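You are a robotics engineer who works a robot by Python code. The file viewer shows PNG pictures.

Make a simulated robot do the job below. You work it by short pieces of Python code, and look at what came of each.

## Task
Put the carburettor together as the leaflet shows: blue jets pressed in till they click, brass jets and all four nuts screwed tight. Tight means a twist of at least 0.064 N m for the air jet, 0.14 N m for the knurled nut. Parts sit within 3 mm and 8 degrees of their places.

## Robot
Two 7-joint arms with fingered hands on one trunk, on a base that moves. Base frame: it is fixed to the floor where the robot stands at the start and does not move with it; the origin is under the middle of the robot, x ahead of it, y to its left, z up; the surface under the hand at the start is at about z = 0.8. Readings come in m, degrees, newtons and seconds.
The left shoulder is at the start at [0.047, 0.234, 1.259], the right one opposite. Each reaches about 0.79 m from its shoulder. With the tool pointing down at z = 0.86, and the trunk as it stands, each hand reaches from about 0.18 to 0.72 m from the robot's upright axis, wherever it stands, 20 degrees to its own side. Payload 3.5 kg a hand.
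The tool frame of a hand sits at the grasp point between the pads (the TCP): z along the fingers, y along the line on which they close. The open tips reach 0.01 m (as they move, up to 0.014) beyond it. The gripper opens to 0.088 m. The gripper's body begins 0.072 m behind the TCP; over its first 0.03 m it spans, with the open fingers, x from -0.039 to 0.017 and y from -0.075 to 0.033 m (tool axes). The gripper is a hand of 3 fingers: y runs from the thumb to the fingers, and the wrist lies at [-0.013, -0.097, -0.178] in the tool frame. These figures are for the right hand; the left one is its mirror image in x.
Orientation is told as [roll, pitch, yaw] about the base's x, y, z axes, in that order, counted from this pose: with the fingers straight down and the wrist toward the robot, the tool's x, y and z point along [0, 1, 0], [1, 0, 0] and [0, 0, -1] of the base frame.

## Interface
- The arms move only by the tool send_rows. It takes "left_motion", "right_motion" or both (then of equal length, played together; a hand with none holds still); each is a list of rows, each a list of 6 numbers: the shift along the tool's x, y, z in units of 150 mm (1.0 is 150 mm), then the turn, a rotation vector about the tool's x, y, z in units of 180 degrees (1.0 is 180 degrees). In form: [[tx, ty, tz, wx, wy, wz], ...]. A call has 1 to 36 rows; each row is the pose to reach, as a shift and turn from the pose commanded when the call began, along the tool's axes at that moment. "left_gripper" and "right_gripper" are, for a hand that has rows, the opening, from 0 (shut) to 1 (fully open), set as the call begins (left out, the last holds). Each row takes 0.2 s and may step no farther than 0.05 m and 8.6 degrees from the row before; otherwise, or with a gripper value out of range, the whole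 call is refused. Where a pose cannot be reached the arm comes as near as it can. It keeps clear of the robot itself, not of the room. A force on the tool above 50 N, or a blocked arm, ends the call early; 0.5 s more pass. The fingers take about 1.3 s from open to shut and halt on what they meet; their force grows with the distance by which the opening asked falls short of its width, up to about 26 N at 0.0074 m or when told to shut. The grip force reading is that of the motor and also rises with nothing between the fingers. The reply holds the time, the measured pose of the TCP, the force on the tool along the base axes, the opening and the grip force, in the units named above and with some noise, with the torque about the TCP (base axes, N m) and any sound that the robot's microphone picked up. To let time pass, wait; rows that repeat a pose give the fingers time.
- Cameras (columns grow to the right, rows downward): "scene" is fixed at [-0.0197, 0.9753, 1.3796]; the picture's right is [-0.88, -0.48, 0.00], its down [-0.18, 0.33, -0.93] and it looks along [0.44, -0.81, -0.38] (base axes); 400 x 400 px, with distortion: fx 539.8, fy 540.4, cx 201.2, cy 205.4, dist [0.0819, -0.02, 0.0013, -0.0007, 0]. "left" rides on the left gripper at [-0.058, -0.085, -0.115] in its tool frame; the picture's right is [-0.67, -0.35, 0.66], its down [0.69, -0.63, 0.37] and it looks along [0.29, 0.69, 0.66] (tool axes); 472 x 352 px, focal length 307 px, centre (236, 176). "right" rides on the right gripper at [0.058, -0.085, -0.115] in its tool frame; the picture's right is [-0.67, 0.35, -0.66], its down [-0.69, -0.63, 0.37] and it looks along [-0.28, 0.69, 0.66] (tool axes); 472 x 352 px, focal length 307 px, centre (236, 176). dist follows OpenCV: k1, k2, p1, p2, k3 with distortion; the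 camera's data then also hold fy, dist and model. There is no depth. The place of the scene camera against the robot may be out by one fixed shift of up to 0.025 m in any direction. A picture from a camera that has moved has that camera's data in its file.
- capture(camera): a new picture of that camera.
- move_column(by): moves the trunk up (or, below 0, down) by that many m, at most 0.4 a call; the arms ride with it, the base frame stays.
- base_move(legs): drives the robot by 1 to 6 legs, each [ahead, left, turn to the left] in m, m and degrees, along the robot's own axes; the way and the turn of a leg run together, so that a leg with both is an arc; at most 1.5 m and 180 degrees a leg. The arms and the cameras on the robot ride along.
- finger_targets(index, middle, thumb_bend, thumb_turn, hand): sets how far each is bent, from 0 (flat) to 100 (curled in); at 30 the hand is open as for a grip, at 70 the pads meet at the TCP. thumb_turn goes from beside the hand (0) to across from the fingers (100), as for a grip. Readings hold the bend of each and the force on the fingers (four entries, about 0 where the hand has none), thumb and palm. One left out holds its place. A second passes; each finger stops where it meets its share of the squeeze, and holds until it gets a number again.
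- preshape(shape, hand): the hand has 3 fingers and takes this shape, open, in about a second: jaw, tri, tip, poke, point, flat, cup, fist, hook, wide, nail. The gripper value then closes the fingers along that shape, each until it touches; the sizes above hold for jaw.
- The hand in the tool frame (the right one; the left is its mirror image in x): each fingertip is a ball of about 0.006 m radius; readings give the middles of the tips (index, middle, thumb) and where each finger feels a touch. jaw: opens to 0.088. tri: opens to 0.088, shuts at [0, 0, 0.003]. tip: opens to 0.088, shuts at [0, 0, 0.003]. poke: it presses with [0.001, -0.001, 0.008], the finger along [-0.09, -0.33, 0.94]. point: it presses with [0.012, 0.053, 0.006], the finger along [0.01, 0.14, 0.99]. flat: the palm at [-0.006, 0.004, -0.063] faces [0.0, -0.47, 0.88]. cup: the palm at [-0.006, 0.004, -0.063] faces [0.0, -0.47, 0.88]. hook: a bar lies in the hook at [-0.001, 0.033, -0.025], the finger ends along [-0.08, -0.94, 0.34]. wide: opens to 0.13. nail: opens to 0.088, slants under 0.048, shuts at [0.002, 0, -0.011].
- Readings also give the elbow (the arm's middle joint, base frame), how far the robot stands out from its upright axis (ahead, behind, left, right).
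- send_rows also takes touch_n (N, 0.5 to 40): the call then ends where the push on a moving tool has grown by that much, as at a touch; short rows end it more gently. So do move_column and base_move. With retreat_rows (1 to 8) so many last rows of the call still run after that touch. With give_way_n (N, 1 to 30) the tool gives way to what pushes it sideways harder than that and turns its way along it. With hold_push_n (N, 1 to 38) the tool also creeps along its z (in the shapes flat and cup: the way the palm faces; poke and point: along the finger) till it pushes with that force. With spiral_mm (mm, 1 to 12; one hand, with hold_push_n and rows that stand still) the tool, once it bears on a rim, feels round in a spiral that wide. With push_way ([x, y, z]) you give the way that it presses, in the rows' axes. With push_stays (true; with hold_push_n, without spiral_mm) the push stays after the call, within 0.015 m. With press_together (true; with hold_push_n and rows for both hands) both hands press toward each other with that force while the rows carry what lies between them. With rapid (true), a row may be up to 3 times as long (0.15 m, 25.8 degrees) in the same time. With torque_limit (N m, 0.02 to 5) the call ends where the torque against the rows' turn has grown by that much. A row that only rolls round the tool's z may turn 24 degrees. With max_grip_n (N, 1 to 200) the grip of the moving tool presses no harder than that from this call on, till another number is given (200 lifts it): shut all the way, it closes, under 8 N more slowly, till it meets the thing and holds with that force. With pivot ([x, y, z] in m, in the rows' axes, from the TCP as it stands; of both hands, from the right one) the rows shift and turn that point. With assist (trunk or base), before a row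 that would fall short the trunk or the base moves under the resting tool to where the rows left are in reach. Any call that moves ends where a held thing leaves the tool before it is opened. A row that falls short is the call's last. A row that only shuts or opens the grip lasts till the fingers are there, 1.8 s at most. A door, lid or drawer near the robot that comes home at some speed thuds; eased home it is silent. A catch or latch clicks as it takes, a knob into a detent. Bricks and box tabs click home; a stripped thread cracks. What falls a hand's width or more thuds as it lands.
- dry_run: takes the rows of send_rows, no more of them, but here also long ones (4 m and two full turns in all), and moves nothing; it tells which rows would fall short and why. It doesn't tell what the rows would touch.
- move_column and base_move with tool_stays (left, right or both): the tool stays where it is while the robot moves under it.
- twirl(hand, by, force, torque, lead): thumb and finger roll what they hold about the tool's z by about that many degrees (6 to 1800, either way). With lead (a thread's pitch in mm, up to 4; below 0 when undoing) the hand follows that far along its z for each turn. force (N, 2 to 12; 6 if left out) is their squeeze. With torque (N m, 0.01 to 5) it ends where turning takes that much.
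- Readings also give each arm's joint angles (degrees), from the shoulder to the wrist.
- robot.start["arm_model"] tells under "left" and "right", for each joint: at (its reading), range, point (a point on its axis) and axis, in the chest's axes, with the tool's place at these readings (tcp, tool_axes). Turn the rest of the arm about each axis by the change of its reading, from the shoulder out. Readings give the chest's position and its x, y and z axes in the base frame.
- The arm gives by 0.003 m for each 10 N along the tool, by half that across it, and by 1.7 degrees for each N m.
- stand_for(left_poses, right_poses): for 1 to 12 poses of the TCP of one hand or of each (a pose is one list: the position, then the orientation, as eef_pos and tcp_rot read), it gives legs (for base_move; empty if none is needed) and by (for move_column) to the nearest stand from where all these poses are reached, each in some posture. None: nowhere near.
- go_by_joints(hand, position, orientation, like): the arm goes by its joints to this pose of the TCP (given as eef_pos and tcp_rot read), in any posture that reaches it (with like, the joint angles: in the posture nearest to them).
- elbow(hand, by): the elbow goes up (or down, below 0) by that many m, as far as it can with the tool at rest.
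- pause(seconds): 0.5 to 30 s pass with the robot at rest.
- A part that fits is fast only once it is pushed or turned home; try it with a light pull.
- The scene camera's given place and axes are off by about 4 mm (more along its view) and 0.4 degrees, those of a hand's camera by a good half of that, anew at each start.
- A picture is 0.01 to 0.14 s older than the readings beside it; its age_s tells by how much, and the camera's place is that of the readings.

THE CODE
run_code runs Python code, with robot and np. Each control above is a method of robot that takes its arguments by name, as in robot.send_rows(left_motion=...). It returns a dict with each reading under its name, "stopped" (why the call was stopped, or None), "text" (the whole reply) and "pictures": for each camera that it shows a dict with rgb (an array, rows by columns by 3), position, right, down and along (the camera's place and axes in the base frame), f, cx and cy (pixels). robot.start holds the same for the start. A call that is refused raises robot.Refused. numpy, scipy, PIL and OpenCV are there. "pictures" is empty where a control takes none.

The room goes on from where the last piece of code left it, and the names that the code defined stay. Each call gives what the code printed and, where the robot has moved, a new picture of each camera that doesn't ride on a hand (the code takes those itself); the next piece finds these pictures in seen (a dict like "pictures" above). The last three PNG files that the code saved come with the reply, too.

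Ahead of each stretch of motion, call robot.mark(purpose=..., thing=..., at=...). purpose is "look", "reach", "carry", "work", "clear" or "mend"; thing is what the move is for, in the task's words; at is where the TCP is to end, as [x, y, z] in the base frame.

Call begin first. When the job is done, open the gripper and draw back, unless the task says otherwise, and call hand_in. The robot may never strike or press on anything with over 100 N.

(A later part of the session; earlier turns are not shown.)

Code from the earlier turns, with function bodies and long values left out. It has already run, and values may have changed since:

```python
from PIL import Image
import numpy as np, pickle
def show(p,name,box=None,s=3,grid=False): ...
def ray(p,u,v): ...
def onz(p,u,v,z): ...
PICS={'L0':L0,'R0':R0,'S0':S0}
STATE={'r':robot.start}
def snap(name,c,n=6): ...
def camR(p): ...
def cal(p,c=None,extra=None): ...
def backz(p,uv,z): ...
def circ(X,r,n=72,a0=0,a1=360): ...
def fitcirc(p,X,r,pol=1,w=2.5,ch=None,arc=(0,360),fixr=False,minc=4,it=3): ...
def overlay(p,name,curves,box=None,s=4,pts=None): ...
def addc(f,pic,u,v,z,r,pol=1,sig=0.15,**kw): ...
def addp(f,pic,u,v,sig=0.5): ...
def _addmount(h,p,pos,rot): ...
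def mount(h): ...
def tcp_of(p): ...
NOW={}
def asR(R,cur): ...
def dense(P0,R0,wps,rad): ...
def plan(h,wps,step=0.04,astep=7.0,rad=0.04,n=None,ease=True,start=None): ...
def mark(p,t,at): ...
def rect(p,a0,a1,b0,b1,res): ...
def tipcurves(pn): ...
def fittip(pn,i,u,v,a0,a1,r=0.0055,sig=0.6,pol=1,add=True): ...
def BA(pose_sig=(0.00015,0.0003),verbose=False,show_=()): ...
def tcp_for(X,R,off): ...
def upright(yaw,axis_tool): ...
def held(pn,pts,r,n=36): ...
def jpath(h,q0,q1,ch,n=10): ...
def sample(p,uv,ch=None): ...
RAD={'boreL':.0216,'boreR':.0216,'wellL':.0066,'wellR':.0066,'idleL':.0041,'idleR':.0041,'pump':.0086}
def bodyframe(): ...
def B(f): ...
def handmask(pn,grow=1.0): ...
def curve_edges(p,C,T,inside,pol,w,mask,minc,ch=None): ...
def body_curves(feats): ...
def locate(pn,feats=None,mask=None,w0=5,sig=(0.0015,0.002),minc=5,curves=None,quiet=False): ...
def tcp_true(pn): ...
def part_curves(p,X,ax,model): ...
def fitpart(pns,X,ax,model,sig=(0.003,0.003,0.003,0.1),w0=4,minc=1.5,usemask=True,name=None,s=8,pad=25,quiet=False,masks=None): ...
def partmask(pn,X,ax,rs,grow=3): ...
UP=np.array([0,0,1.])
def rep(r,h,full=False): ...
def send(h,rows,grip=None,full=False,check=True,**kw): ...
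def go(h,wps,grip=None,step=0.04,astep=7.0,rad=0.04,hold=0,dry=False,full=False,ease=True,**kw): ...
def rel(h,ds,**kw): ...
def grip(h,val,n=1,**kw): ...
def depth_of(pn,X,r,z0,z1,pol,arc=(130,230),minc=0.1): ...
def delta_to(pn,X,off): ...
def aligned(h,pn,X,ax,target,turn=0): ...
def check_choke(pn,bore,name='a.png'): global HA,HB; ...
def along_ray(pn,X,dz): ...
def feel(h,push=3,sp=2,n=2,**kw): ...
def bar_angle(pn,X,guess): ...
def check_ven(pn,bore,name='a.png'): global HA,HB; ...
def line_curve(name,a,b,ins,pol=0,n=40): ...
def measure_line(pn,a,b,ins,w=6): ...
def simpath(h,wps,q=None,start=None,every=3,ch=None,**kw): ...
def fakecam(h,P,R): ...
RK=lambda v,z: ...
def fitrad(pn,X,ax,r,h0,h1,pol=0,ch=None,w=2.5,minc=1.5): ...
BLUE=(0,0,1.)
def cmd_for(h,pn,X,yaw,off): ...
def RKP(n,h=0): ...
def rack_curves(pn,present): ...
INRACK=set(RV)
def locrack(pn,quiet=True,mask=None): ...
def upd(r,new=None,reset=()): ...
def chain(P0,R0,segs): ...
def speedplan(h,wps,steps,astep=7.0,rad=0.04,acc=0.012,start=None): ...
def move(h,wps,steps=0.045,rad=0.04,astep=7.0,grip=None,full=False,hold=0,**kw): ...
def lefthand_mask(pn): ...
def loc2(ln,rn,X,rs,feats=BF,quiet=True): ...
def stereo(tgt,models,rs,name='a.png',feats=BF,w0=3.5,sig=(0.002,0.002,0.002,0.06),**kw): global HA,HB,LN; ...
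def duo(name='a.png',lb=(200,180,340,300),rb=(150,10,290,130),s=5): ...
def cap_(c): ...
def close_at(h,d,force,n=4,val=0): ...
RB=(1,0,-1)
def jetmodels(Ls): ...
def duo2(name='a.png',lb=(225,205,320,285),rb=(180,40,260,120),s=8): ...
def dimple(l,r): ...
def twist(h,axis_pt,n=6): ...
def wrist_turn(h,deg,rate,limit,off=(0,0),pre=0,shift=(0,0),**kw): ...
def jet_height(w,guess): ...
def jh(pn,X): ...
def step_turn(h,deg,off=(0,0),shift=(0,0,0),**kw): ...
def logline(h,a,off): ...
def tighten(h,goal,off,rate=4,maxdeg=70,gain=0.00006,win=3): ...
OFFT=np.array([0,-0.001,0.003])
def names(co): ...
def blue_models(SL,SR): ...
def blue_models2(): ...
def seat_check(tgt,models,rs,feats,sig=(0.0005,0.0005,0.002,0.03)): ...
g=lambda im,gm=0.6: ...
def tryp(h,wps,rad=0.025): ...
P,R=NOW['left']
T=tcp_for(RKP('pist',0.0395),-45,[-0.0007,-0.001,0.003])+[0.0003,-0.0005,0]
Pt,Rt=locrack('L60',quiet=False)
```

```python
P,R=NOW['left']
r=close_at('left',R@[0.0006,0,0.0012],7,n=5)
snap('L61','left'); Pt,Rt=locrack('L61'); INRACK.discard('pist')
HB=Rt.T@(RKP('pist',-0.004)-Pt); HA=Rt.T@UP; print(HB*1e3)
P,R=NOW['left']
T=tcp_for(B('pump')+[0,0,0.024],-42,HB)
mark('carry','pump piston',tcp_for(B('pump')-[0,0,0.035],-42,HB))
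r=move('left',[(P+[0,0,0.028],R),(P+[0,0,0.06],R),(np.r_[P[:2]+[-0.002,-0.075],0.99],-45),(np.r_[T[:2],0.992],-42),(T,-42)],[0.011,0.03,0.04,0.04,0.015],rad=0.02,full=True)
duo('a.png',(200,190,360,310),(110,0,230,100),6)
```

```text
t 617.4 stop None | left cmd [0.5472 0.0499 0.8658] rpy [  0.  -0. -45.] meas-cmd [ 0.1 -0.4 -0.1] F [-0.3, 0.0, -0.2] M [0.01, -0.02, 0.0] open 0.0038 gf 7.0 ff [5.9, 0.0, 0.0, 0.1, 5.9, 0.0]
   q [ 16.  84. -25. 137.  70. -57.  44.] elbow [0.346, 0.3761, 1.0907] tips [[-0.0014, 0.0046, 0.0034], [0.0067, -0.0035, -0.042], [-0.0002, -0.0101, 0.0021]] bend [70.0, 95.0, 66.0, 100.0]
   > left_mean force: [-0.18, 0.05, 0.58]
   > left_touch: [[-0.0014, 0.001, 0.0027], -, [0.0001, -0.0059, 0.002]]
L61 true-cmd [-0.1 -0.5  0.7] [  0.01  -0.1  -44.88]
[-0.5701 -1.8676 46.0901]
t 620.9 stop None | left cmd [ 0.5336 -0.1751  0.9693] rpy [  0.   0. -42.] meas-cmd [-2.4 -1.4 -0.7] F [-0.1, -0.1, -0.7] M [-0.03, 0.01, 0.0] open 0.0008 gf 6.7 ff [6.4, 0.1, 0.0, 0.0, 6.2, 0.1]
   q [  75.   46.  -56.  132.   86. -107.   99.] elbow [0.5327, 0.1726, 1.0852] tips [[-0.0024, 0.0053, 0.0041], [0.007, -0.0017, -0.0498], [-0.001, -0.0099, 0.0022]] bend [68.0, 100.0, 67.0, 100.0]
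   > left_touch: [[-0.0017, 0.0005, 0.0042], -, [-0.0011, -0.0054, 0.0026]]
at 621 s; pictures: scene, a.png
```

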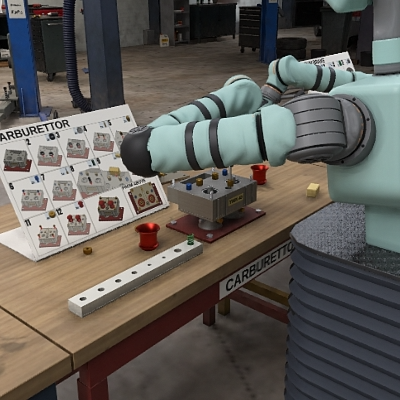

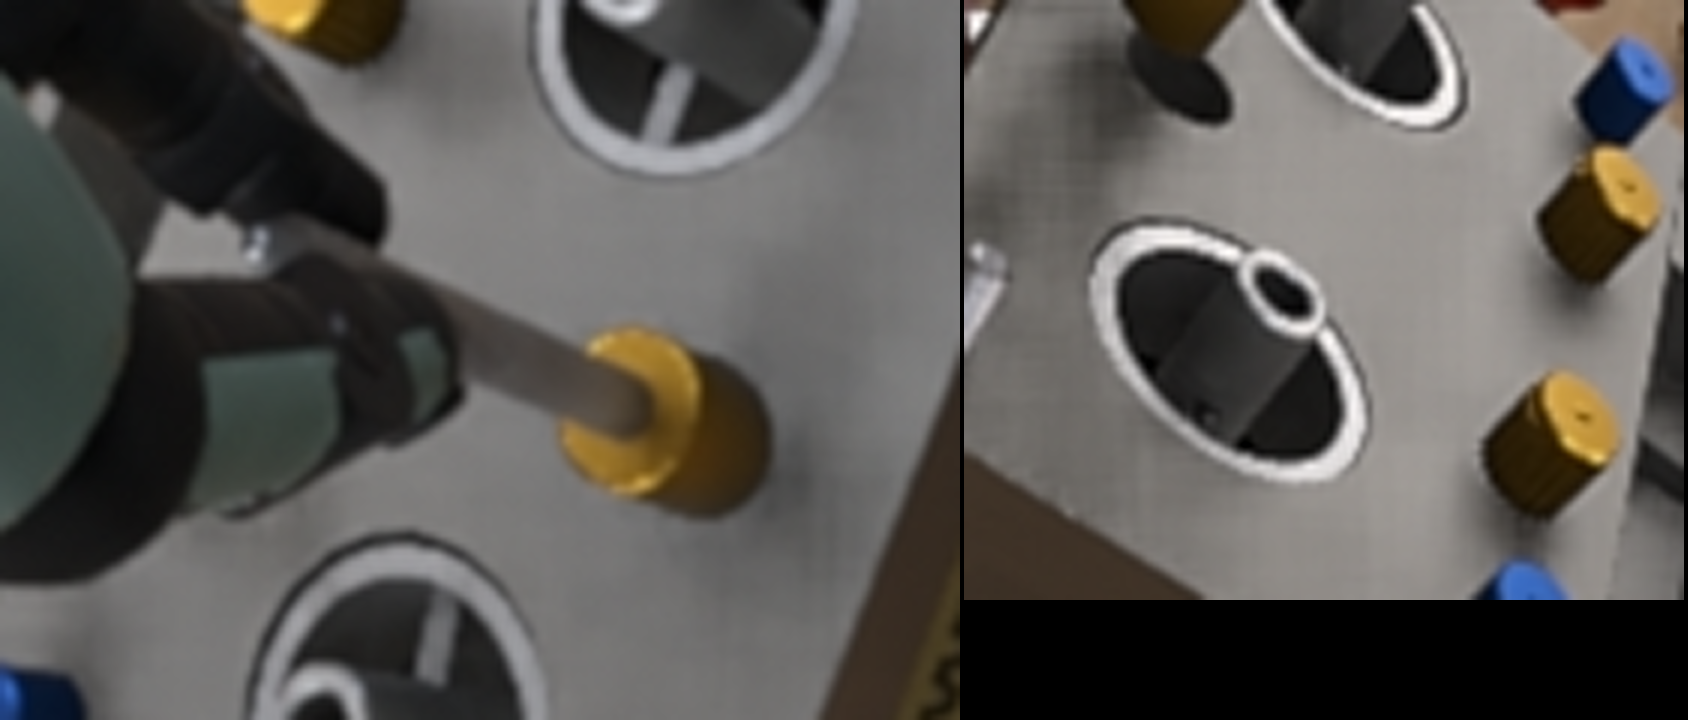

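```python
PL=0.017
def pist_models(PL,r_=0.0079):
    mL=[('c',r_,0,60,150,-1,RB),('c',r_,0,210,300,-1,RB),('s',r_,-PL+0.002,-0.003,1,-1,RB),('s',r_,-PL+0.002,-0.003,-1,-1,RB),('c',r_,-0.0003,-60,60,-1,(1.,0,0)),('s',0.0035,0.008,0.024,1,1,(0,0,1.))]
    mR=[('s',r_,-PL+0.001,-PL+0.009,1,1,BLUE),('s',r_,-PL+0.001,-PL+0.009,-1,1,BLUE),('c',r_-0.0003,-PL,-85,85,-1,RB)]
    return [mL,mR]
PRS=[(0.008,0),(0.008,-0.02),(0.004,0.05)]
FP=['boreL','boreR','edges','chamber']
X,ax=stereo(B('pump'),pist_models(PL),PRS,feats=['edges','chamber'],usemask=False,sig=(0.002,0.002,0.002,0.06))
print('end',(X-ax*PL-B('pump'))*1e3)
rn='R'+LN[1:]
ims=[overlay(n,None,[circ(B(f),RAD[f],40) for f in ('pump','boreL','boreR')]+[c[0] for c in part_curves(cal(n),X,ax,[('c',0.008,-PL,0,360,1),('c',0.0035,0.048,0,360,1)])],box=b,s=6) for n,b in ((LN,(220,190,360,310)),(rn,(110,0,230,120)))]
Image.fromarray(np.hstack(ims)).save('b.png')
```

```text
true-cmd [-2.7 -1.1 -0.4] [  0.11   0.04 -42.05]
part [ 0.5283 -0.1738  0.9254] tilt [ 0.07 -2.46] sd [0.17 0.06 0.23] [0.3  1.01] [(2, 0.64), (1, -0.09), (12, 0.23), (8, 0.28), (4, 0.13), (20, -0.05), (4, -0.32), (0, None), (7, 0.02)]
L51 to target [-4.08  0.12 26.06] in tool [-0.1 -3.5 43.5] [-1.7  1.7]
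end [-4.1065  0.8531  9.0747]
at 621 s; pictures: a.png, b.png
```

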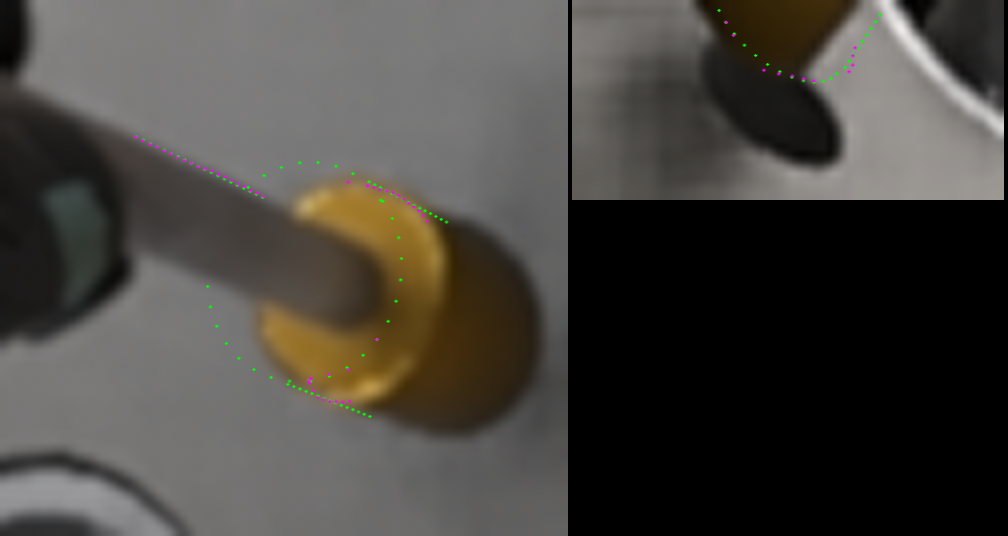

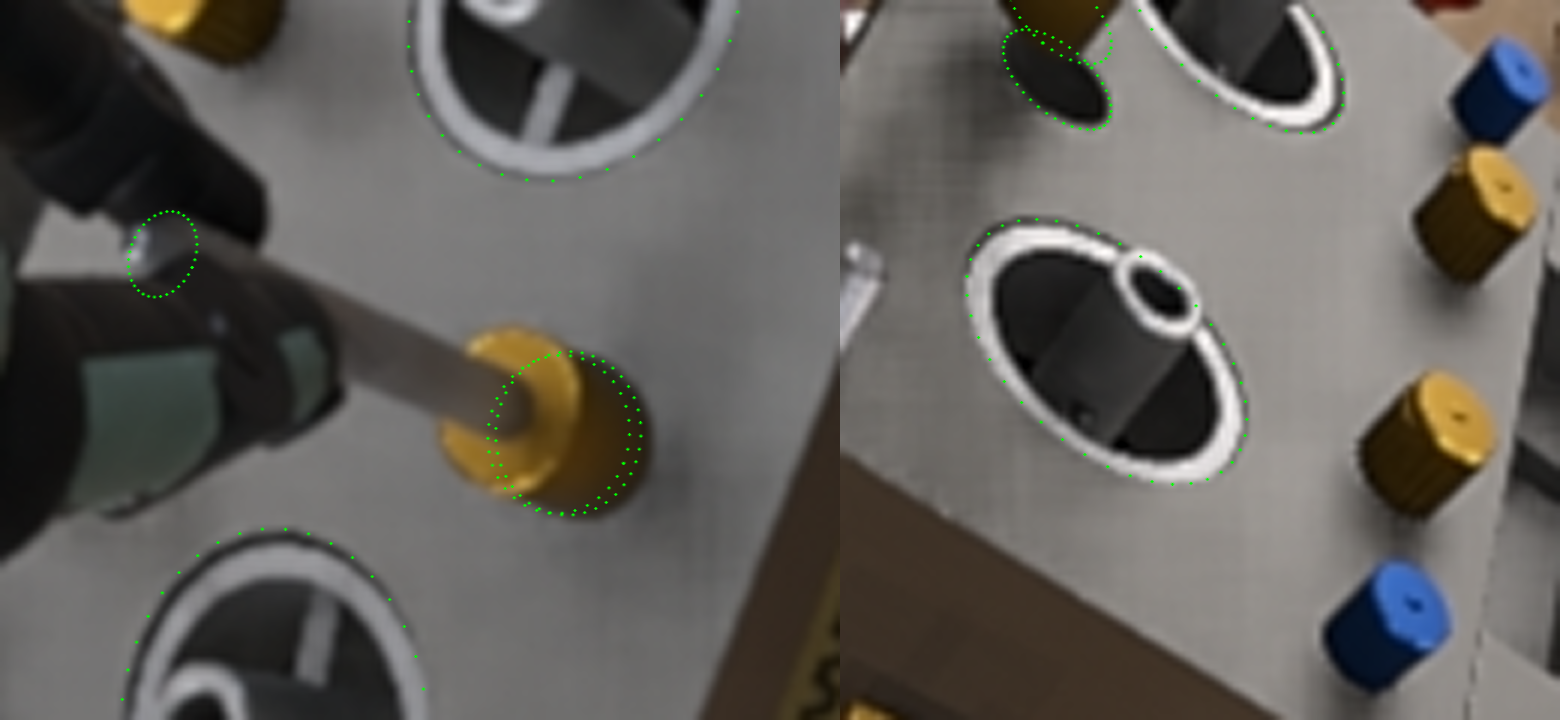

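```python
def pist_models(PL,r_=0.0079):
    mL=[('c',r_,-0.0003,75,140,-1,RB),('c',r_,-0.0003,220,285,-1,RB),('s',r_,-PL+0.002,-0.003,1,1,BLUE),('s',r_,-PL+0.002,-0.003,-1,1,BLUE),('c',r_,-0.0005,-60,60,-1,(1.,0,0)),('s',0.0035,0.010,0.028,1,1,(0,0,1.)),('c',r_,-PL,-80,80,1,BLUE)]
    mR=[('s',r_,-PL+0.001,-PL+0.009,1,1,BLUE),('s',r_,-PL+0.001,-PL+0.009,-1,1,BLUE),('c',r_-0.0003,-PL,-85,85,-1,RB)]
    return [mL,mR]
X0=onz(cal(LN),305.0,258.3,0.9205); print((X0-B('pump'))*1e3)
for PL in (0.014,0.018,0.016):
    X,ax=fitpart([LN,rn],X0,UP,pist_models(PL),sig=(0.002,0.002,0.002,0.04),w0=3.5,usemask=False,name='a.png',pad=16)
    print(PL,'end',(X-ax*PL-B('pump'))*1e3)
```

```text
[-5.9421  0.636  21.1585]
part [ 0.5267 -0.1735  0.9214] tilt [ 4.87 -2.81] sd [0.11 0.04 0.14] [0.18 0.62] [(8, 0.11), (8, 0.39), (10, -0.63), (10, -0.17), (12, 0.18), (22, -0.02), (16, -0.04), (9, 0.0), (0, None), (7, -0.17)]
0.014 end [-6.8868  1.0769  8.1491]
part [ 0.5253 -0.1734  0.9251] tilt [-2.29 -1.38] sd [0.12 0.04 0.16] [0.15 0.43] [(5, 0.78), (2, 0.26), (15, -0.63), (14, -0.14), (12, -0.08), (22, 0.01), (16, 0.05), (6, 0.08), (0, None), (10, -0.24)]
0.018 end [-6.3662  0.9707  7.7807]
part [ 0.5261 -0.1735  0.9232] tilt [ 0.93 -2.04] sd [0.12 0.04 0.16] [0.16 0.48] [(8, 0.62), (5, 0.92), (12, -0.67), (12, -0.14), (12, 0.02), (22, -0.01), (16, 0.02), (7, 0.04), (0, None), (8, -0.14)]
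0.016 end [-6.5878  1.0272  7.9102]
at 621 s; pictures: a.png
```

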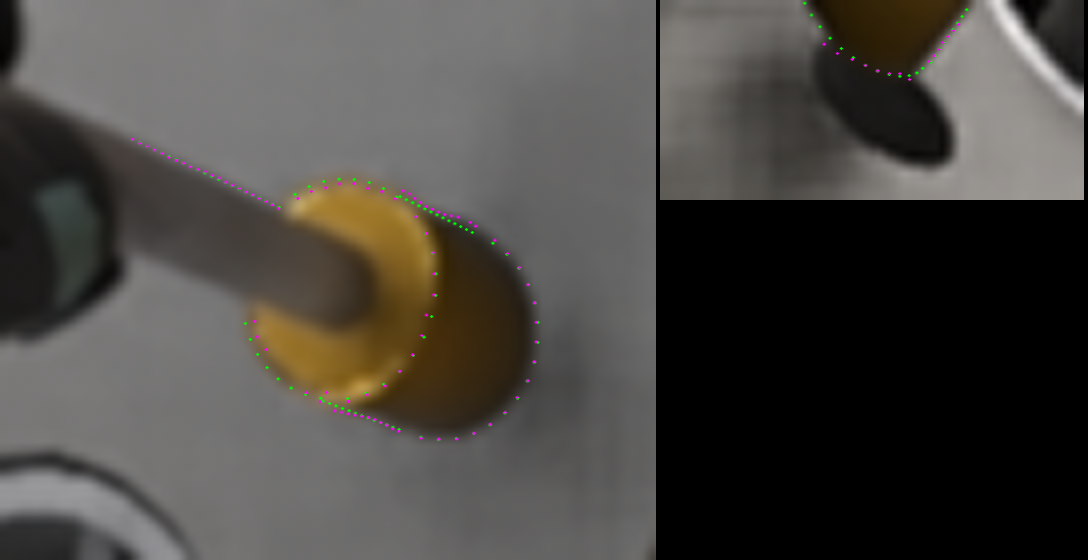

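```python
Pt,Rt=tcp_true(LN); E=X-ax*0.016
tc=np.mean([STATE['r']['left_touch'][0],STATE['r']['left_touch'][2]],0); G=Pt+Rt@tc
# rod's point as seen
o,dr=ray(cal(LN),243.0,230.5); s_=((G-o)@dr); tipp=o+dr*(s_-0.008); print('grip',(G-B('pump'))*1e3,'point',(tipp-B('pump'))*1e3)
ax1=(G-E)/np.linalg.norm(G-E); print(np.degrees(ax1[:2]),np.linalg.norm(G-E)); ax2=(tipp-E)/np.linalg.norm(tipp-E); print(np.degrees(ax2[:2]),np.linalg.norm(tipp-E))
PL=0.0145
X,ax=fitpart([LN,rn],E+ax1*PL,ax1,pist_models(PL),sig=(0.001,0.001,0.001,0.01),w0=2.5,usemask=False,name='a.png',pad=16); E=X-ax*PL; print((E-B('pump'))*1e3)
Pc,Rc=aligned('left',LN,E,ax,B('pump')+[0,0,0.003])
HB=Rt.T@(X-Pt); HA=Rt.T@ax
r=move('left',[(Pc,Rc)],0.008)
def pist_models2(PL,r_=0.0079):
    m=pist_models(PL,r_); return [[m[0][i] for i in (0,1,4,5)]+[('s',r_,-0.008,-0.002,1,1,BLUE),('s',r_,-0.008,-0.002,-1,1,BLUE)],[('s',r_,-PL+0.004,-0.001,1,1,BLUE),('s',r_,-PL+0.004,-0.001,-1,1,BLUE),m[1][2]]]
X,ax=stereo(B('pump'),pist_models2(PL),PRS,feats=['edges','chamber'],usemask=False,sig=(0.001,0.001,0.001,0.01),w0=2.5)
E=X-ax*PL; print('end',(E-B('pump'))*1e3)
rn='R'+LN[1:]
ims=[overlay(n,None,[circ(B(f),RAD[f],40) for f in ('pump','boreL','boreR')]+[c[0] for c in part_curves(cal(n),X,ax,[('c',0.008,-PL,0,360,1),('c',0.0035,0.048,0,360,1)])],box=b,s=6) for n,b in ((LN,(220,190,360,310)),(rn,(110,0,230,120)))]
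Image.fromarray(np.hstack(ims)).save('b.png')
```

```text
grip [-4.2434 -1.5987 66.1569] point [-4.38   -1.8765 77.0355]
[ 2.302  -2.5783] 0.05835299989953655
[ 1.8275 -2.4034] 0.06922153906771586
part [ 0.5264 -0.1735  0.9219] tilt [ 2.85 -2.44] sd [0.11 0.04 0.14] [0.16 0.45] [(8, 0.14), (8, 0.52), (9, -0.61), (10, -0.16), (12, 0.42), (22, -0.0), (16, -0.05), (8, 0.05), (0, None), (6, -0.14)]
[-6.7168  1.0606  8.0515]
t 621.8 stop None | left cmd [ 0.5371 -0.1735  0.9647] rpy [  0.1  -3.7 -42. ] meas-cmd [-0.8 -0.1  1.2] F [-1.5, 0.1, -0.5] M [-0.01, -0.01, -0.02] open 0.0008 gf 6.8 ff [6.3, 0.0, 0.1, 0.0, 6.3, 0.0]
   > left_touch: [[-0.0019, 0.0008, 0.0041], -, [-0.0009, -0.0063, 0.0039]]
true-cmd [-1.8  0.1  0.8] [  0.13  -3.37 -41.69]
part [ 0.533  -0.1723  0.9184] tilt [ 0.71 -0.62] sd [0.09 0.05 0.14] [0.2 0.5] [(8, 0.11), (8, 0.65), (12, 0.14), (22, -0.01), (7, -0.65), (7, -0.3), (11, 0.11), (0, None), (12, -0.16)]
L52 to target [ 0.65  1.58 19.08] in tool [-0.8 -5.2 46.9] [0.1 4.3]
end [0.4669 1.7316 4.5787]
at 622 s; pictures: scene, a.png, b.png
```

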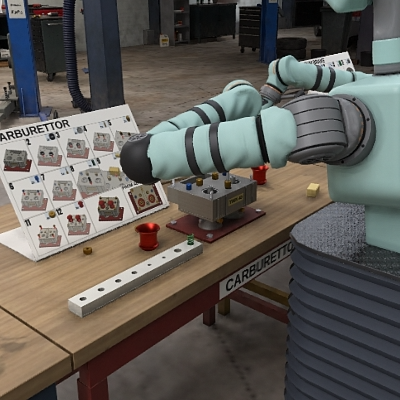

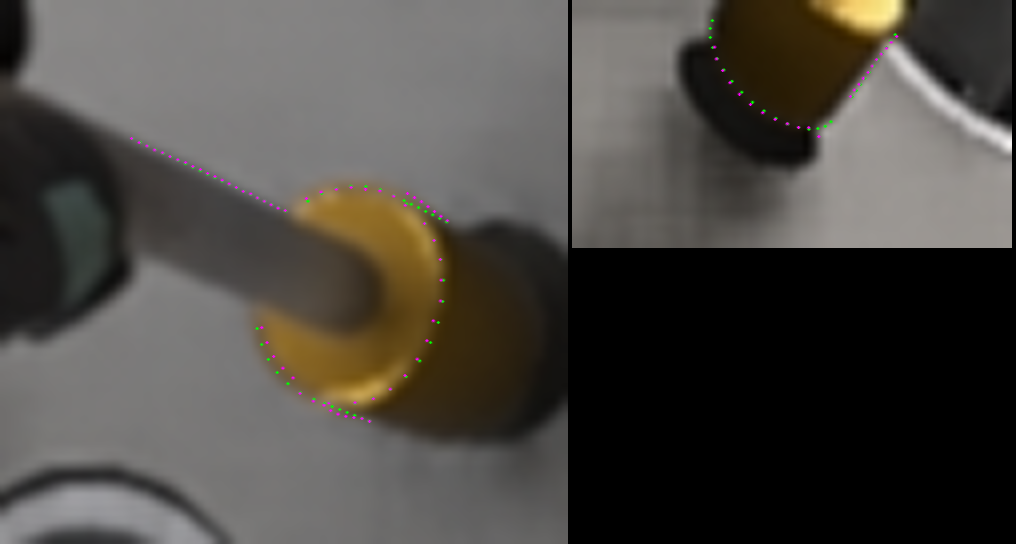

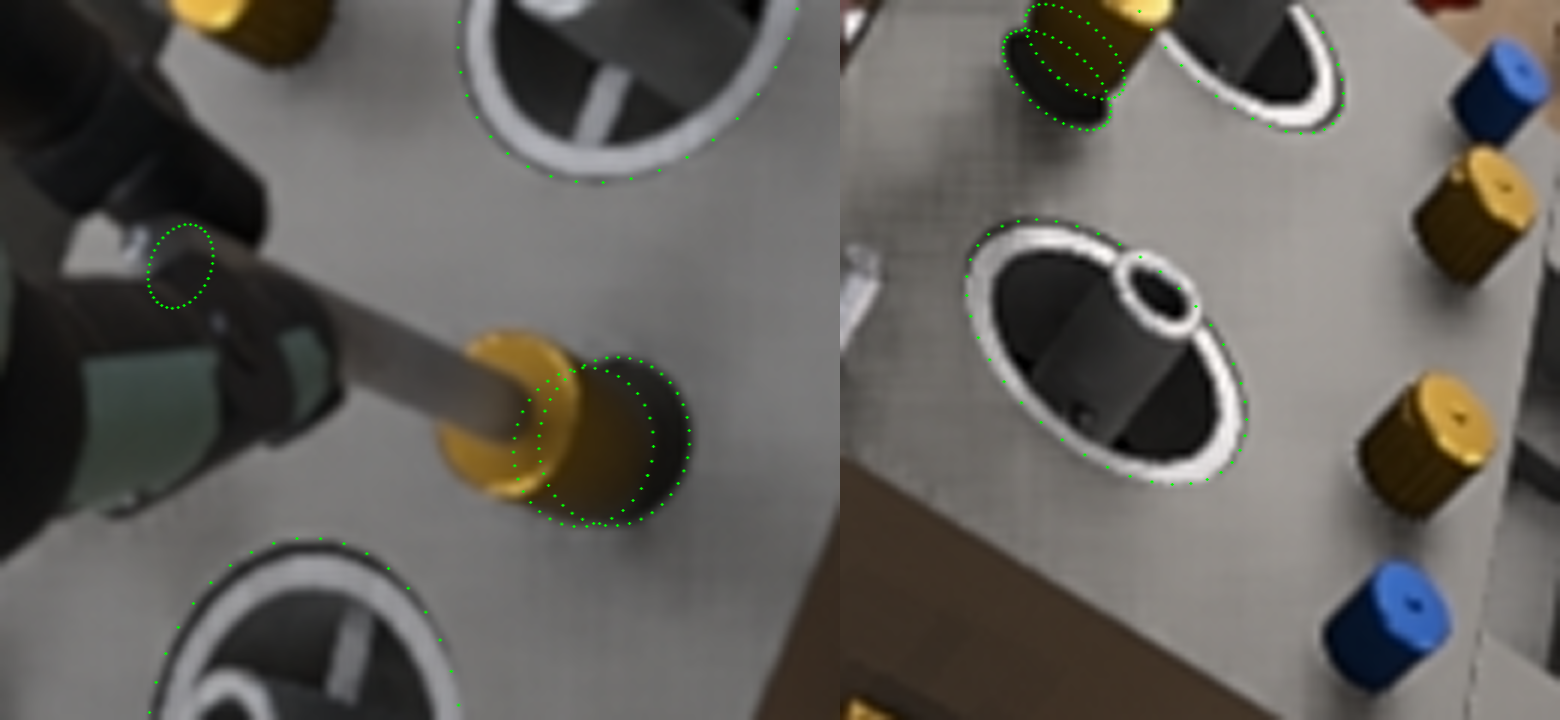

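```python
P,R=NOW['left']; d=np.array([-0.0004,-0.0015,0]); zE=P[2]-(E-B('pump'))[2]
r=move('left',[(P+d+[0,0,-0.0015],R),(P+d+[0,0,-0.012],R),(P+d+[0,0,-0.0545],R)],[0.002,0.003,0.005],rad=0.0005,touch_n=3,full=True)
print('end depth',(NOW['left'][0][2]-zE)*1e3)
duo('a.png',(200,190,360,310),(110,0,230,100),6)
```

```text
t 625.1 stop None | left cmd [ 0.5367 -0.175   0.9102] rpy [  0.1  -3.7 -42. ] meas-cmd [-0.3 -1.1  0.7] F [-0.6, 0.3, 2.8] M [-0.04, 0.02, -0.01] open 0.003 gf 4.4 ff [3.0, 0.0, 0.1, 0.2, 3.7, 0.0]
   q [  64.   45.  -59.  133.   67. -100.   93.] elbow [0.5125, 0.1852, 1.0303] tips [[-0.0015, 0.0053, 0.0024], [0.0073, -0.0036, -0.045], [-0.0009, -0.0108, 0.0031]] bend [69.0, 97.0, 67.0, 100.0]
   > left_touch: [[0.0007, 0.0016, 0.0031], -, [-0.0001, -0.006, 0.0034]]
end depth -49.921312406496995
at 625 s; pictures: scene, a.png
```

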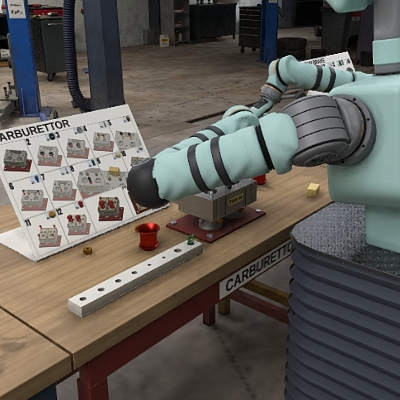

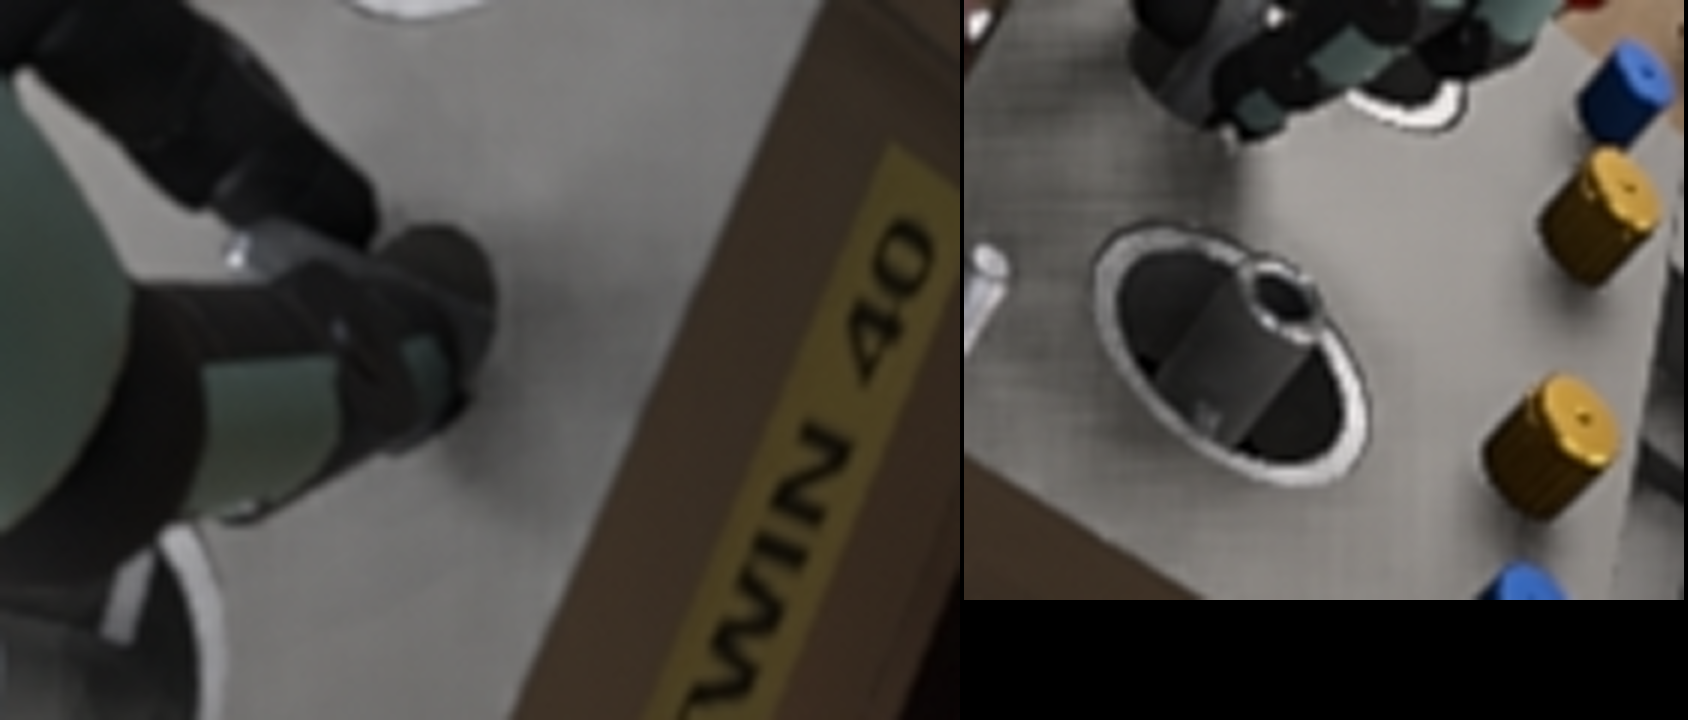

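```python
mark('clear','pump piston',NOW['left'][0]+[0,0,0.03])
r=grip('left',0.33,2)
P,R=NOW['left']
T=tcp_for(RKP('spring',0.0125),-45,[-0.0005,-0.001,0.003])+[0.0003,-0.0003,0]
mark('reach','green spring',T)
r=move('left',[(P+[0,0,0.03],-42),(np.r_[T[:2]+[0.0,-0.005],0.935],-45),(T+[0,0,0.02],-45),(T,-45)],[0.02,0.045,0.035,0.012],rad=0.025,full=True)
snap('L62','left'); Pt,Rt=locrack('L62',quiet=False)
print('in tool',Rt.T@(RKP('spring',0.0125)-Pt)*1e3)
overlay('L62','a.png',[c[0] for c in part_curves(cal('L62'),RKP('spring'),UP,[('s',0.0073,0.0,0.02,1,1),('s',0.0073,0.0,0.02,-1,1),('c',0.0073,0.02,0,360,1),('c',0.008,0,0,360,1)])],box=(205,195,325,295),s=8)
snap('R62','right'); show(PICS['R62'],'b.png',(110,0,230,100),7)
```

```text
t 627.0 stop None | left cmd [ 0.5367 -0.175   0.9102] rpy [  0.1  -3.7 -42. ] meas-cmd [-1.2 -0.5  1.7] F [-0.6, 0.0, 3.5] M [0.08, 0.11, 0.0] open 0.0354 gf 0.0 ff [0.0, 0.0, 0.1, 0.0, 4.0, 0.1]
   q [  64.   45.  -59.  133.   67. -100.   93.] elbow [0.5128, 0.1876, 1.0331] tips [[0.0003, 0.0204, 0.0035], [0.0077, -0.0034, -0.0399], [0.0002, -0.0276, 0.002]] bend [57.0, 93.0, 52.0, 100.0]
   > left_mean force: [0.07, -0.11, 2.2]
   > left_touch: [-, -, [-0.0019, -0.0304, 0.0101]]
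t 630.0 stop None | left cmd [0.5378 0.0077 0.8399] rpy [ -0.  -0. -45.] meas-cmd [-0.4  0.5 -0.2] F [-0.7, 0.4, -0.3] M [0.0, 0.02, -0.01] open 0.0299 gf 0.0 ff [0.0, 0.1, 0.0, 0.0, 0.0, 0.0]
   q [ 28.  77. -41. 138.  59. -62.  56.] elbow [0.3803, 0.3542, 1.0601] tips [[0.0003, 0.0204, 0.0035], [0.0077, -0.0034, -0.0399], [-0.0007, -0.0229, 0.0028]] bend [56.0, 93.0, 57.0, 100.0]
L62 cam adj mm [-0.04 -0.2   0.3 ] deg [-0.02 -0.01 -0.02] {'rn': (22, 0.04), 'rf': (15, 0.13), 'rr': (15, 0.09)}
L62 true-cmd [-0.4 -0.2  0.6] [ -0.04  -0.15 -44.98]
in tool [-0.0328 -1.1711  3.6   ]
at 630 s; pictures: scene, a.png, b.png
```

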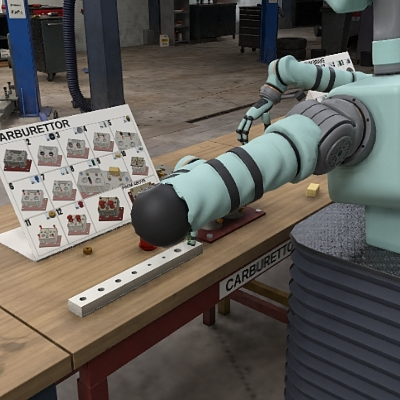

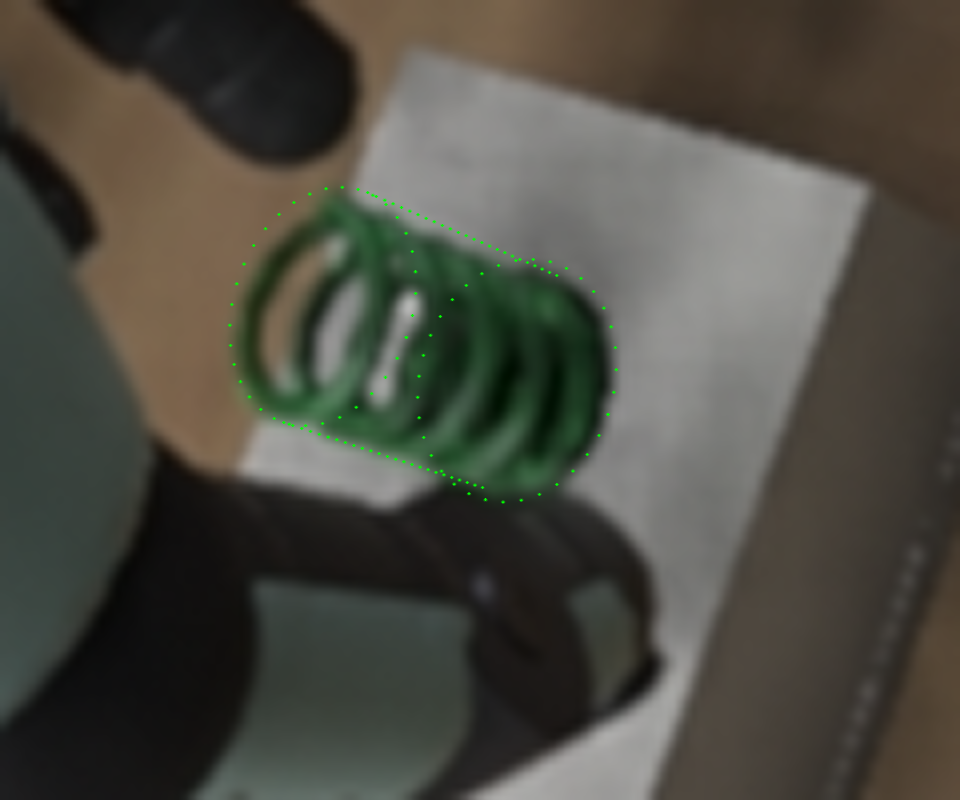

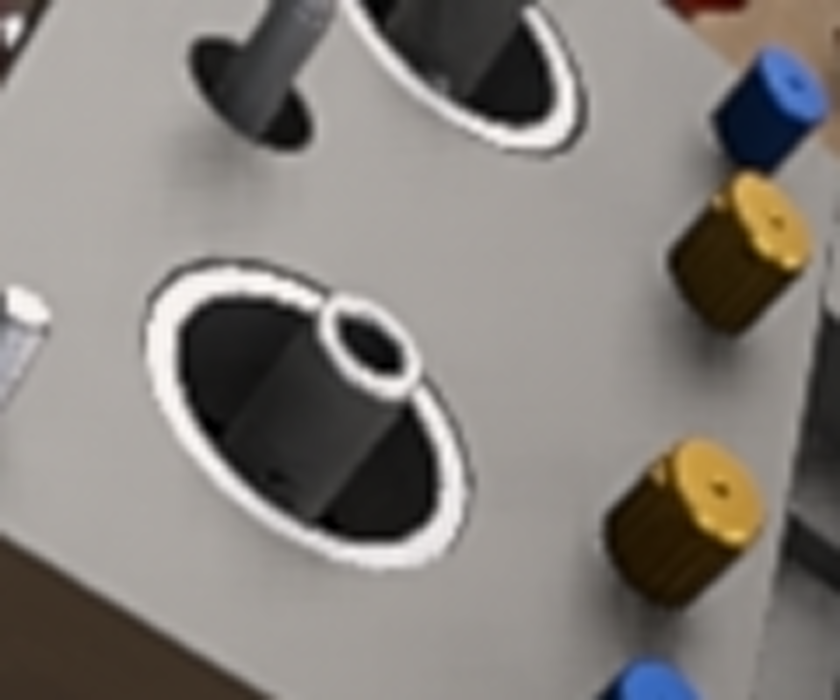

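```python
P,R=NOW['left']
r=close_at('left',R@[0.0003,0,0.0003],6,n=5)
snap('L63','left'); Pt,Rt=locrack('L63'); INRACK.discard('spring')
HB=Rt.T@(RKP('spring',0.02)-Pt); HA=Rt.T@UP; print(HB*1e3)
P,R=NOW['left']
T=tcp_for(B('pump')+[0,0,0.073],-42,HB)
mark('carry','green spring',tcp_for(B('pump')+[0,0,0.02],-42,HB))
r=move('left',[(P+[0,0,0.026],R),(P+[0,0,0.08],R),(np.r_[P[:2]+[-0.002,-0.06],0.972],-45),(np.r_[T[:2],0.975],-42),(T,-42)],[0.011,0.03,0.04,0.04,0.015],rad=0.02,full=True)
snap('L64','left'); snap('R64','right'); Pt,Rt=loc2('L64','R64',B('pump'),[(0.009,0),(0.009,0.075)],['edges','chamber'])
X=Pt+Rt@HB; ax=Rt@HA; print((X-B('pump'))*1e3)
im0=overlay('L64',None,[],box=(220,190,360,310),s=6)
im1=overlay('L64',None,[circ(B('pump'),0.0086,40),circ(B('pump')+[0,0,0.02],0.0035,20)]+[c[0] for c in part_curves(cal('L64'),X,ax,[('c',0.0073,0,0,360,1),('c',0.0073,-0.036,0,360,1)])],box=(220,190,360,310),s=6)
Image.fromarray(np.hstack([im0,im1])).save('a.png'); show(PICS['R64'],'b.png',(110,0,230,100),7)
```

```text
t 632.4 stop None | left cmd [0.538  0.0079 0.8396] rpy [ -0.  -0. -45.] meas-cmd [-0.7  0.5  0.1] F [-0.5, 0.1, -0.6] M [0.01, -0.02, -0.05] open 0.0103 gf 5.7 ff [6.3, 0.0, 0.1, 0.0, 6.4, 0.1]
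   q [ 28.  77. -41. 138.  59. -62.  56.] elbow [0.3754, 0.3522, 1.0618] tips [[-0.0001, 0.0111, 0.0032], [0.0063, -0.0021, -0.048], [-0.0002, -0.0107, 0.0026]] bend [65.0, 100.0, 66.0, 100.0]
   > left_mean force: [0.03, 0.24, 0.09]
   > left_touch: [[-0.0013, 0.0076, 0.003], -, [-0.0012, -0.0063, 0.0025]]
L63 true-cmd [-0.6  0.7  1.2] [ -0.13  -0.1  -44.94]
[-0.8308 -0.3699 -3.681 ]
t 635.9 stop None | left cmd [ 0.5334 -0.1733  0.9685] rpy [ -0.  -0. -42.] meas-cmd [ 0.8  0.8 -0.7] F [0.3, 0.1, -0.1] M [-0.01, -0.02, 0.0] open 0.0094 gf 6.0 ff [5.7, 0.1, 0.1, 0.0, 5.5, 0.1]
   q [  75.   48.  -56.  133.   85. -104.   97.] elbow [0.5314, 0.1774, 1.0886] tips [[-0.0017, 0.0114, 0.0042], [0.0063, -0.0009, -0.0502], [-0.0016, -0.0111, 0.0022]] bend [65.0, 100.0, 66.0, 100.0]
   > left_touch: [[-0.0011, 0.0064, 0.003], -, [-0.0015, -0.0066, 0.0026]]
true-cmd [ 0.   0.5 -0. ] [ -0.16  -0.26 -42.14]
[ 0.1807  0.7084 72.8237]
at 636 s; pictures: scene, a.png, b.png
```

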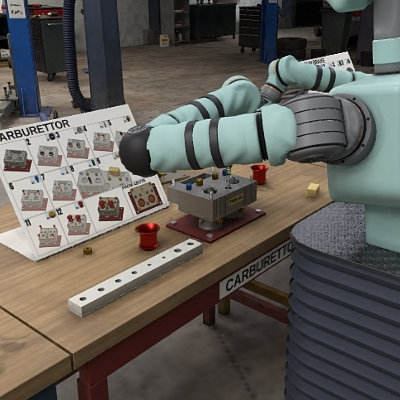

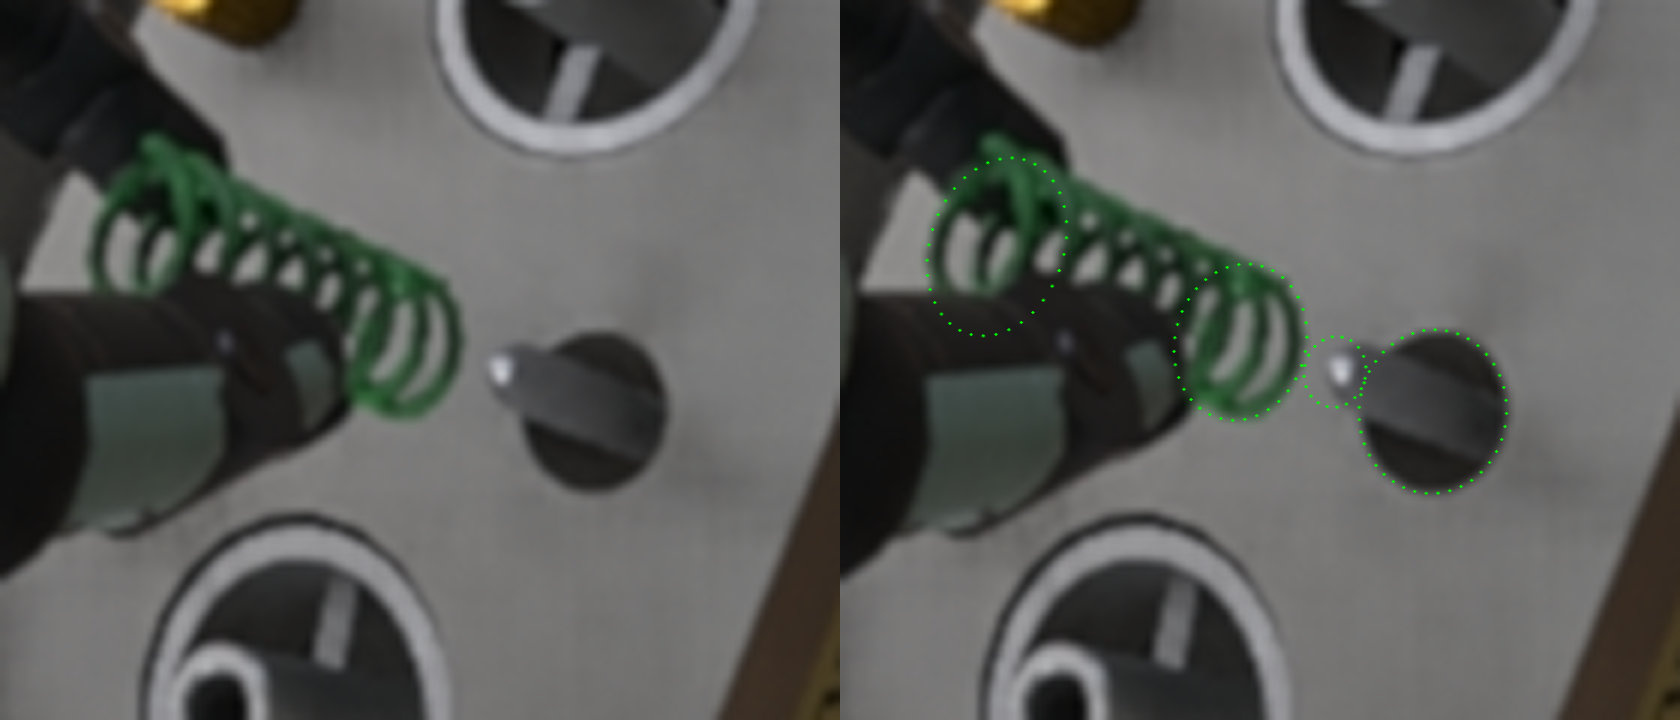

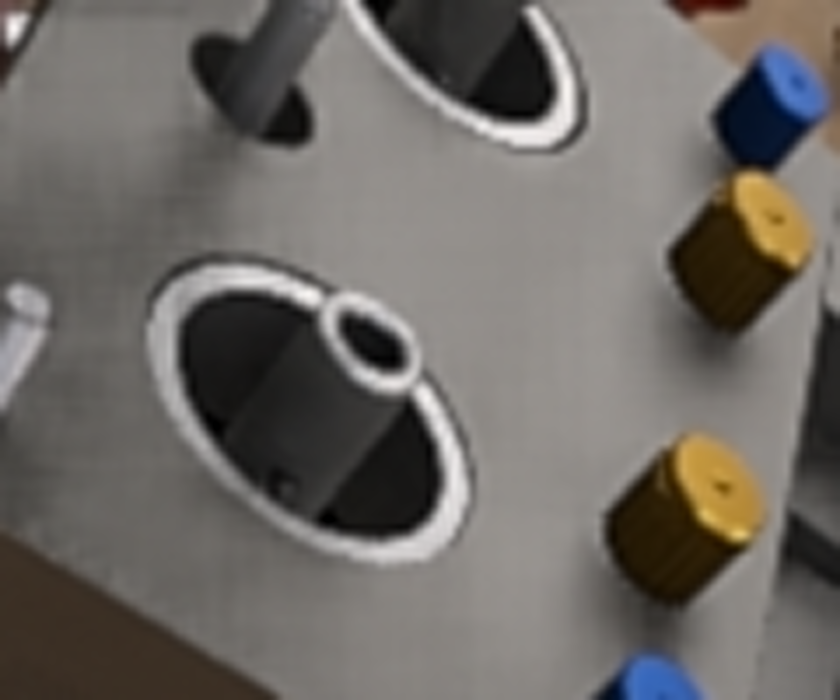

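```python
P,R=NOW['left']; d=np.array([-0.0001,-0.0005,0])
r=move('left',[(P+d+[0,0,-0.004],R),(P+d+[0,0,-0.0315],R)],0.005,rad=0.001,touch_n=2.5)
snap('L65','left'); snap('R65','right'); Pt,Rt=loc2('L65','R65',B('pump'),[(0.009,0),(0.009,0.045)],['edges','chamber'])
X=Pt+Rt@HB; ax=Rt@HA; print((X-B('pump'))*1e3)
ims=[overlay(n,None,[circ(B('pump'),0.0086,40)]+[c[0] for c in part_curves(cal(n),X,ax,[('c',0.0073,-0.036,0,360,1)])],box=b,s=12) for n,b in (('L65',(255,215,325,275)),('R65',(120,0,180,60)))]
Image.fromarray(g(np.hstack(ims),0.7)).save('a.png')
```

```text
t 637.7 stop None | left cmd [ 0.5332 -0.1737  0.9368] rpy [ -0.   -0.1 -42. ] meas-cmd [-0.6  0.8 -0.8] F [-0.1, -0.1, -0.8] M [0.0, 0.01, 0.02] open 0.0094 gf 6.3 ff [5.7, 0.1, 0.1, 0.1, 5.6, 0.0]
   > left_touch: [[-0.0015, 0.0065, 0.0032], -, [-0.0008, -0.0073, 0.0027]]
true-cmd [-1.1  0.8 -0.2] [ -0.23  -0.35 -42.18]
[-1.167   0.6916 40.9195]
at 638 s; pictures: scene, a.png
```

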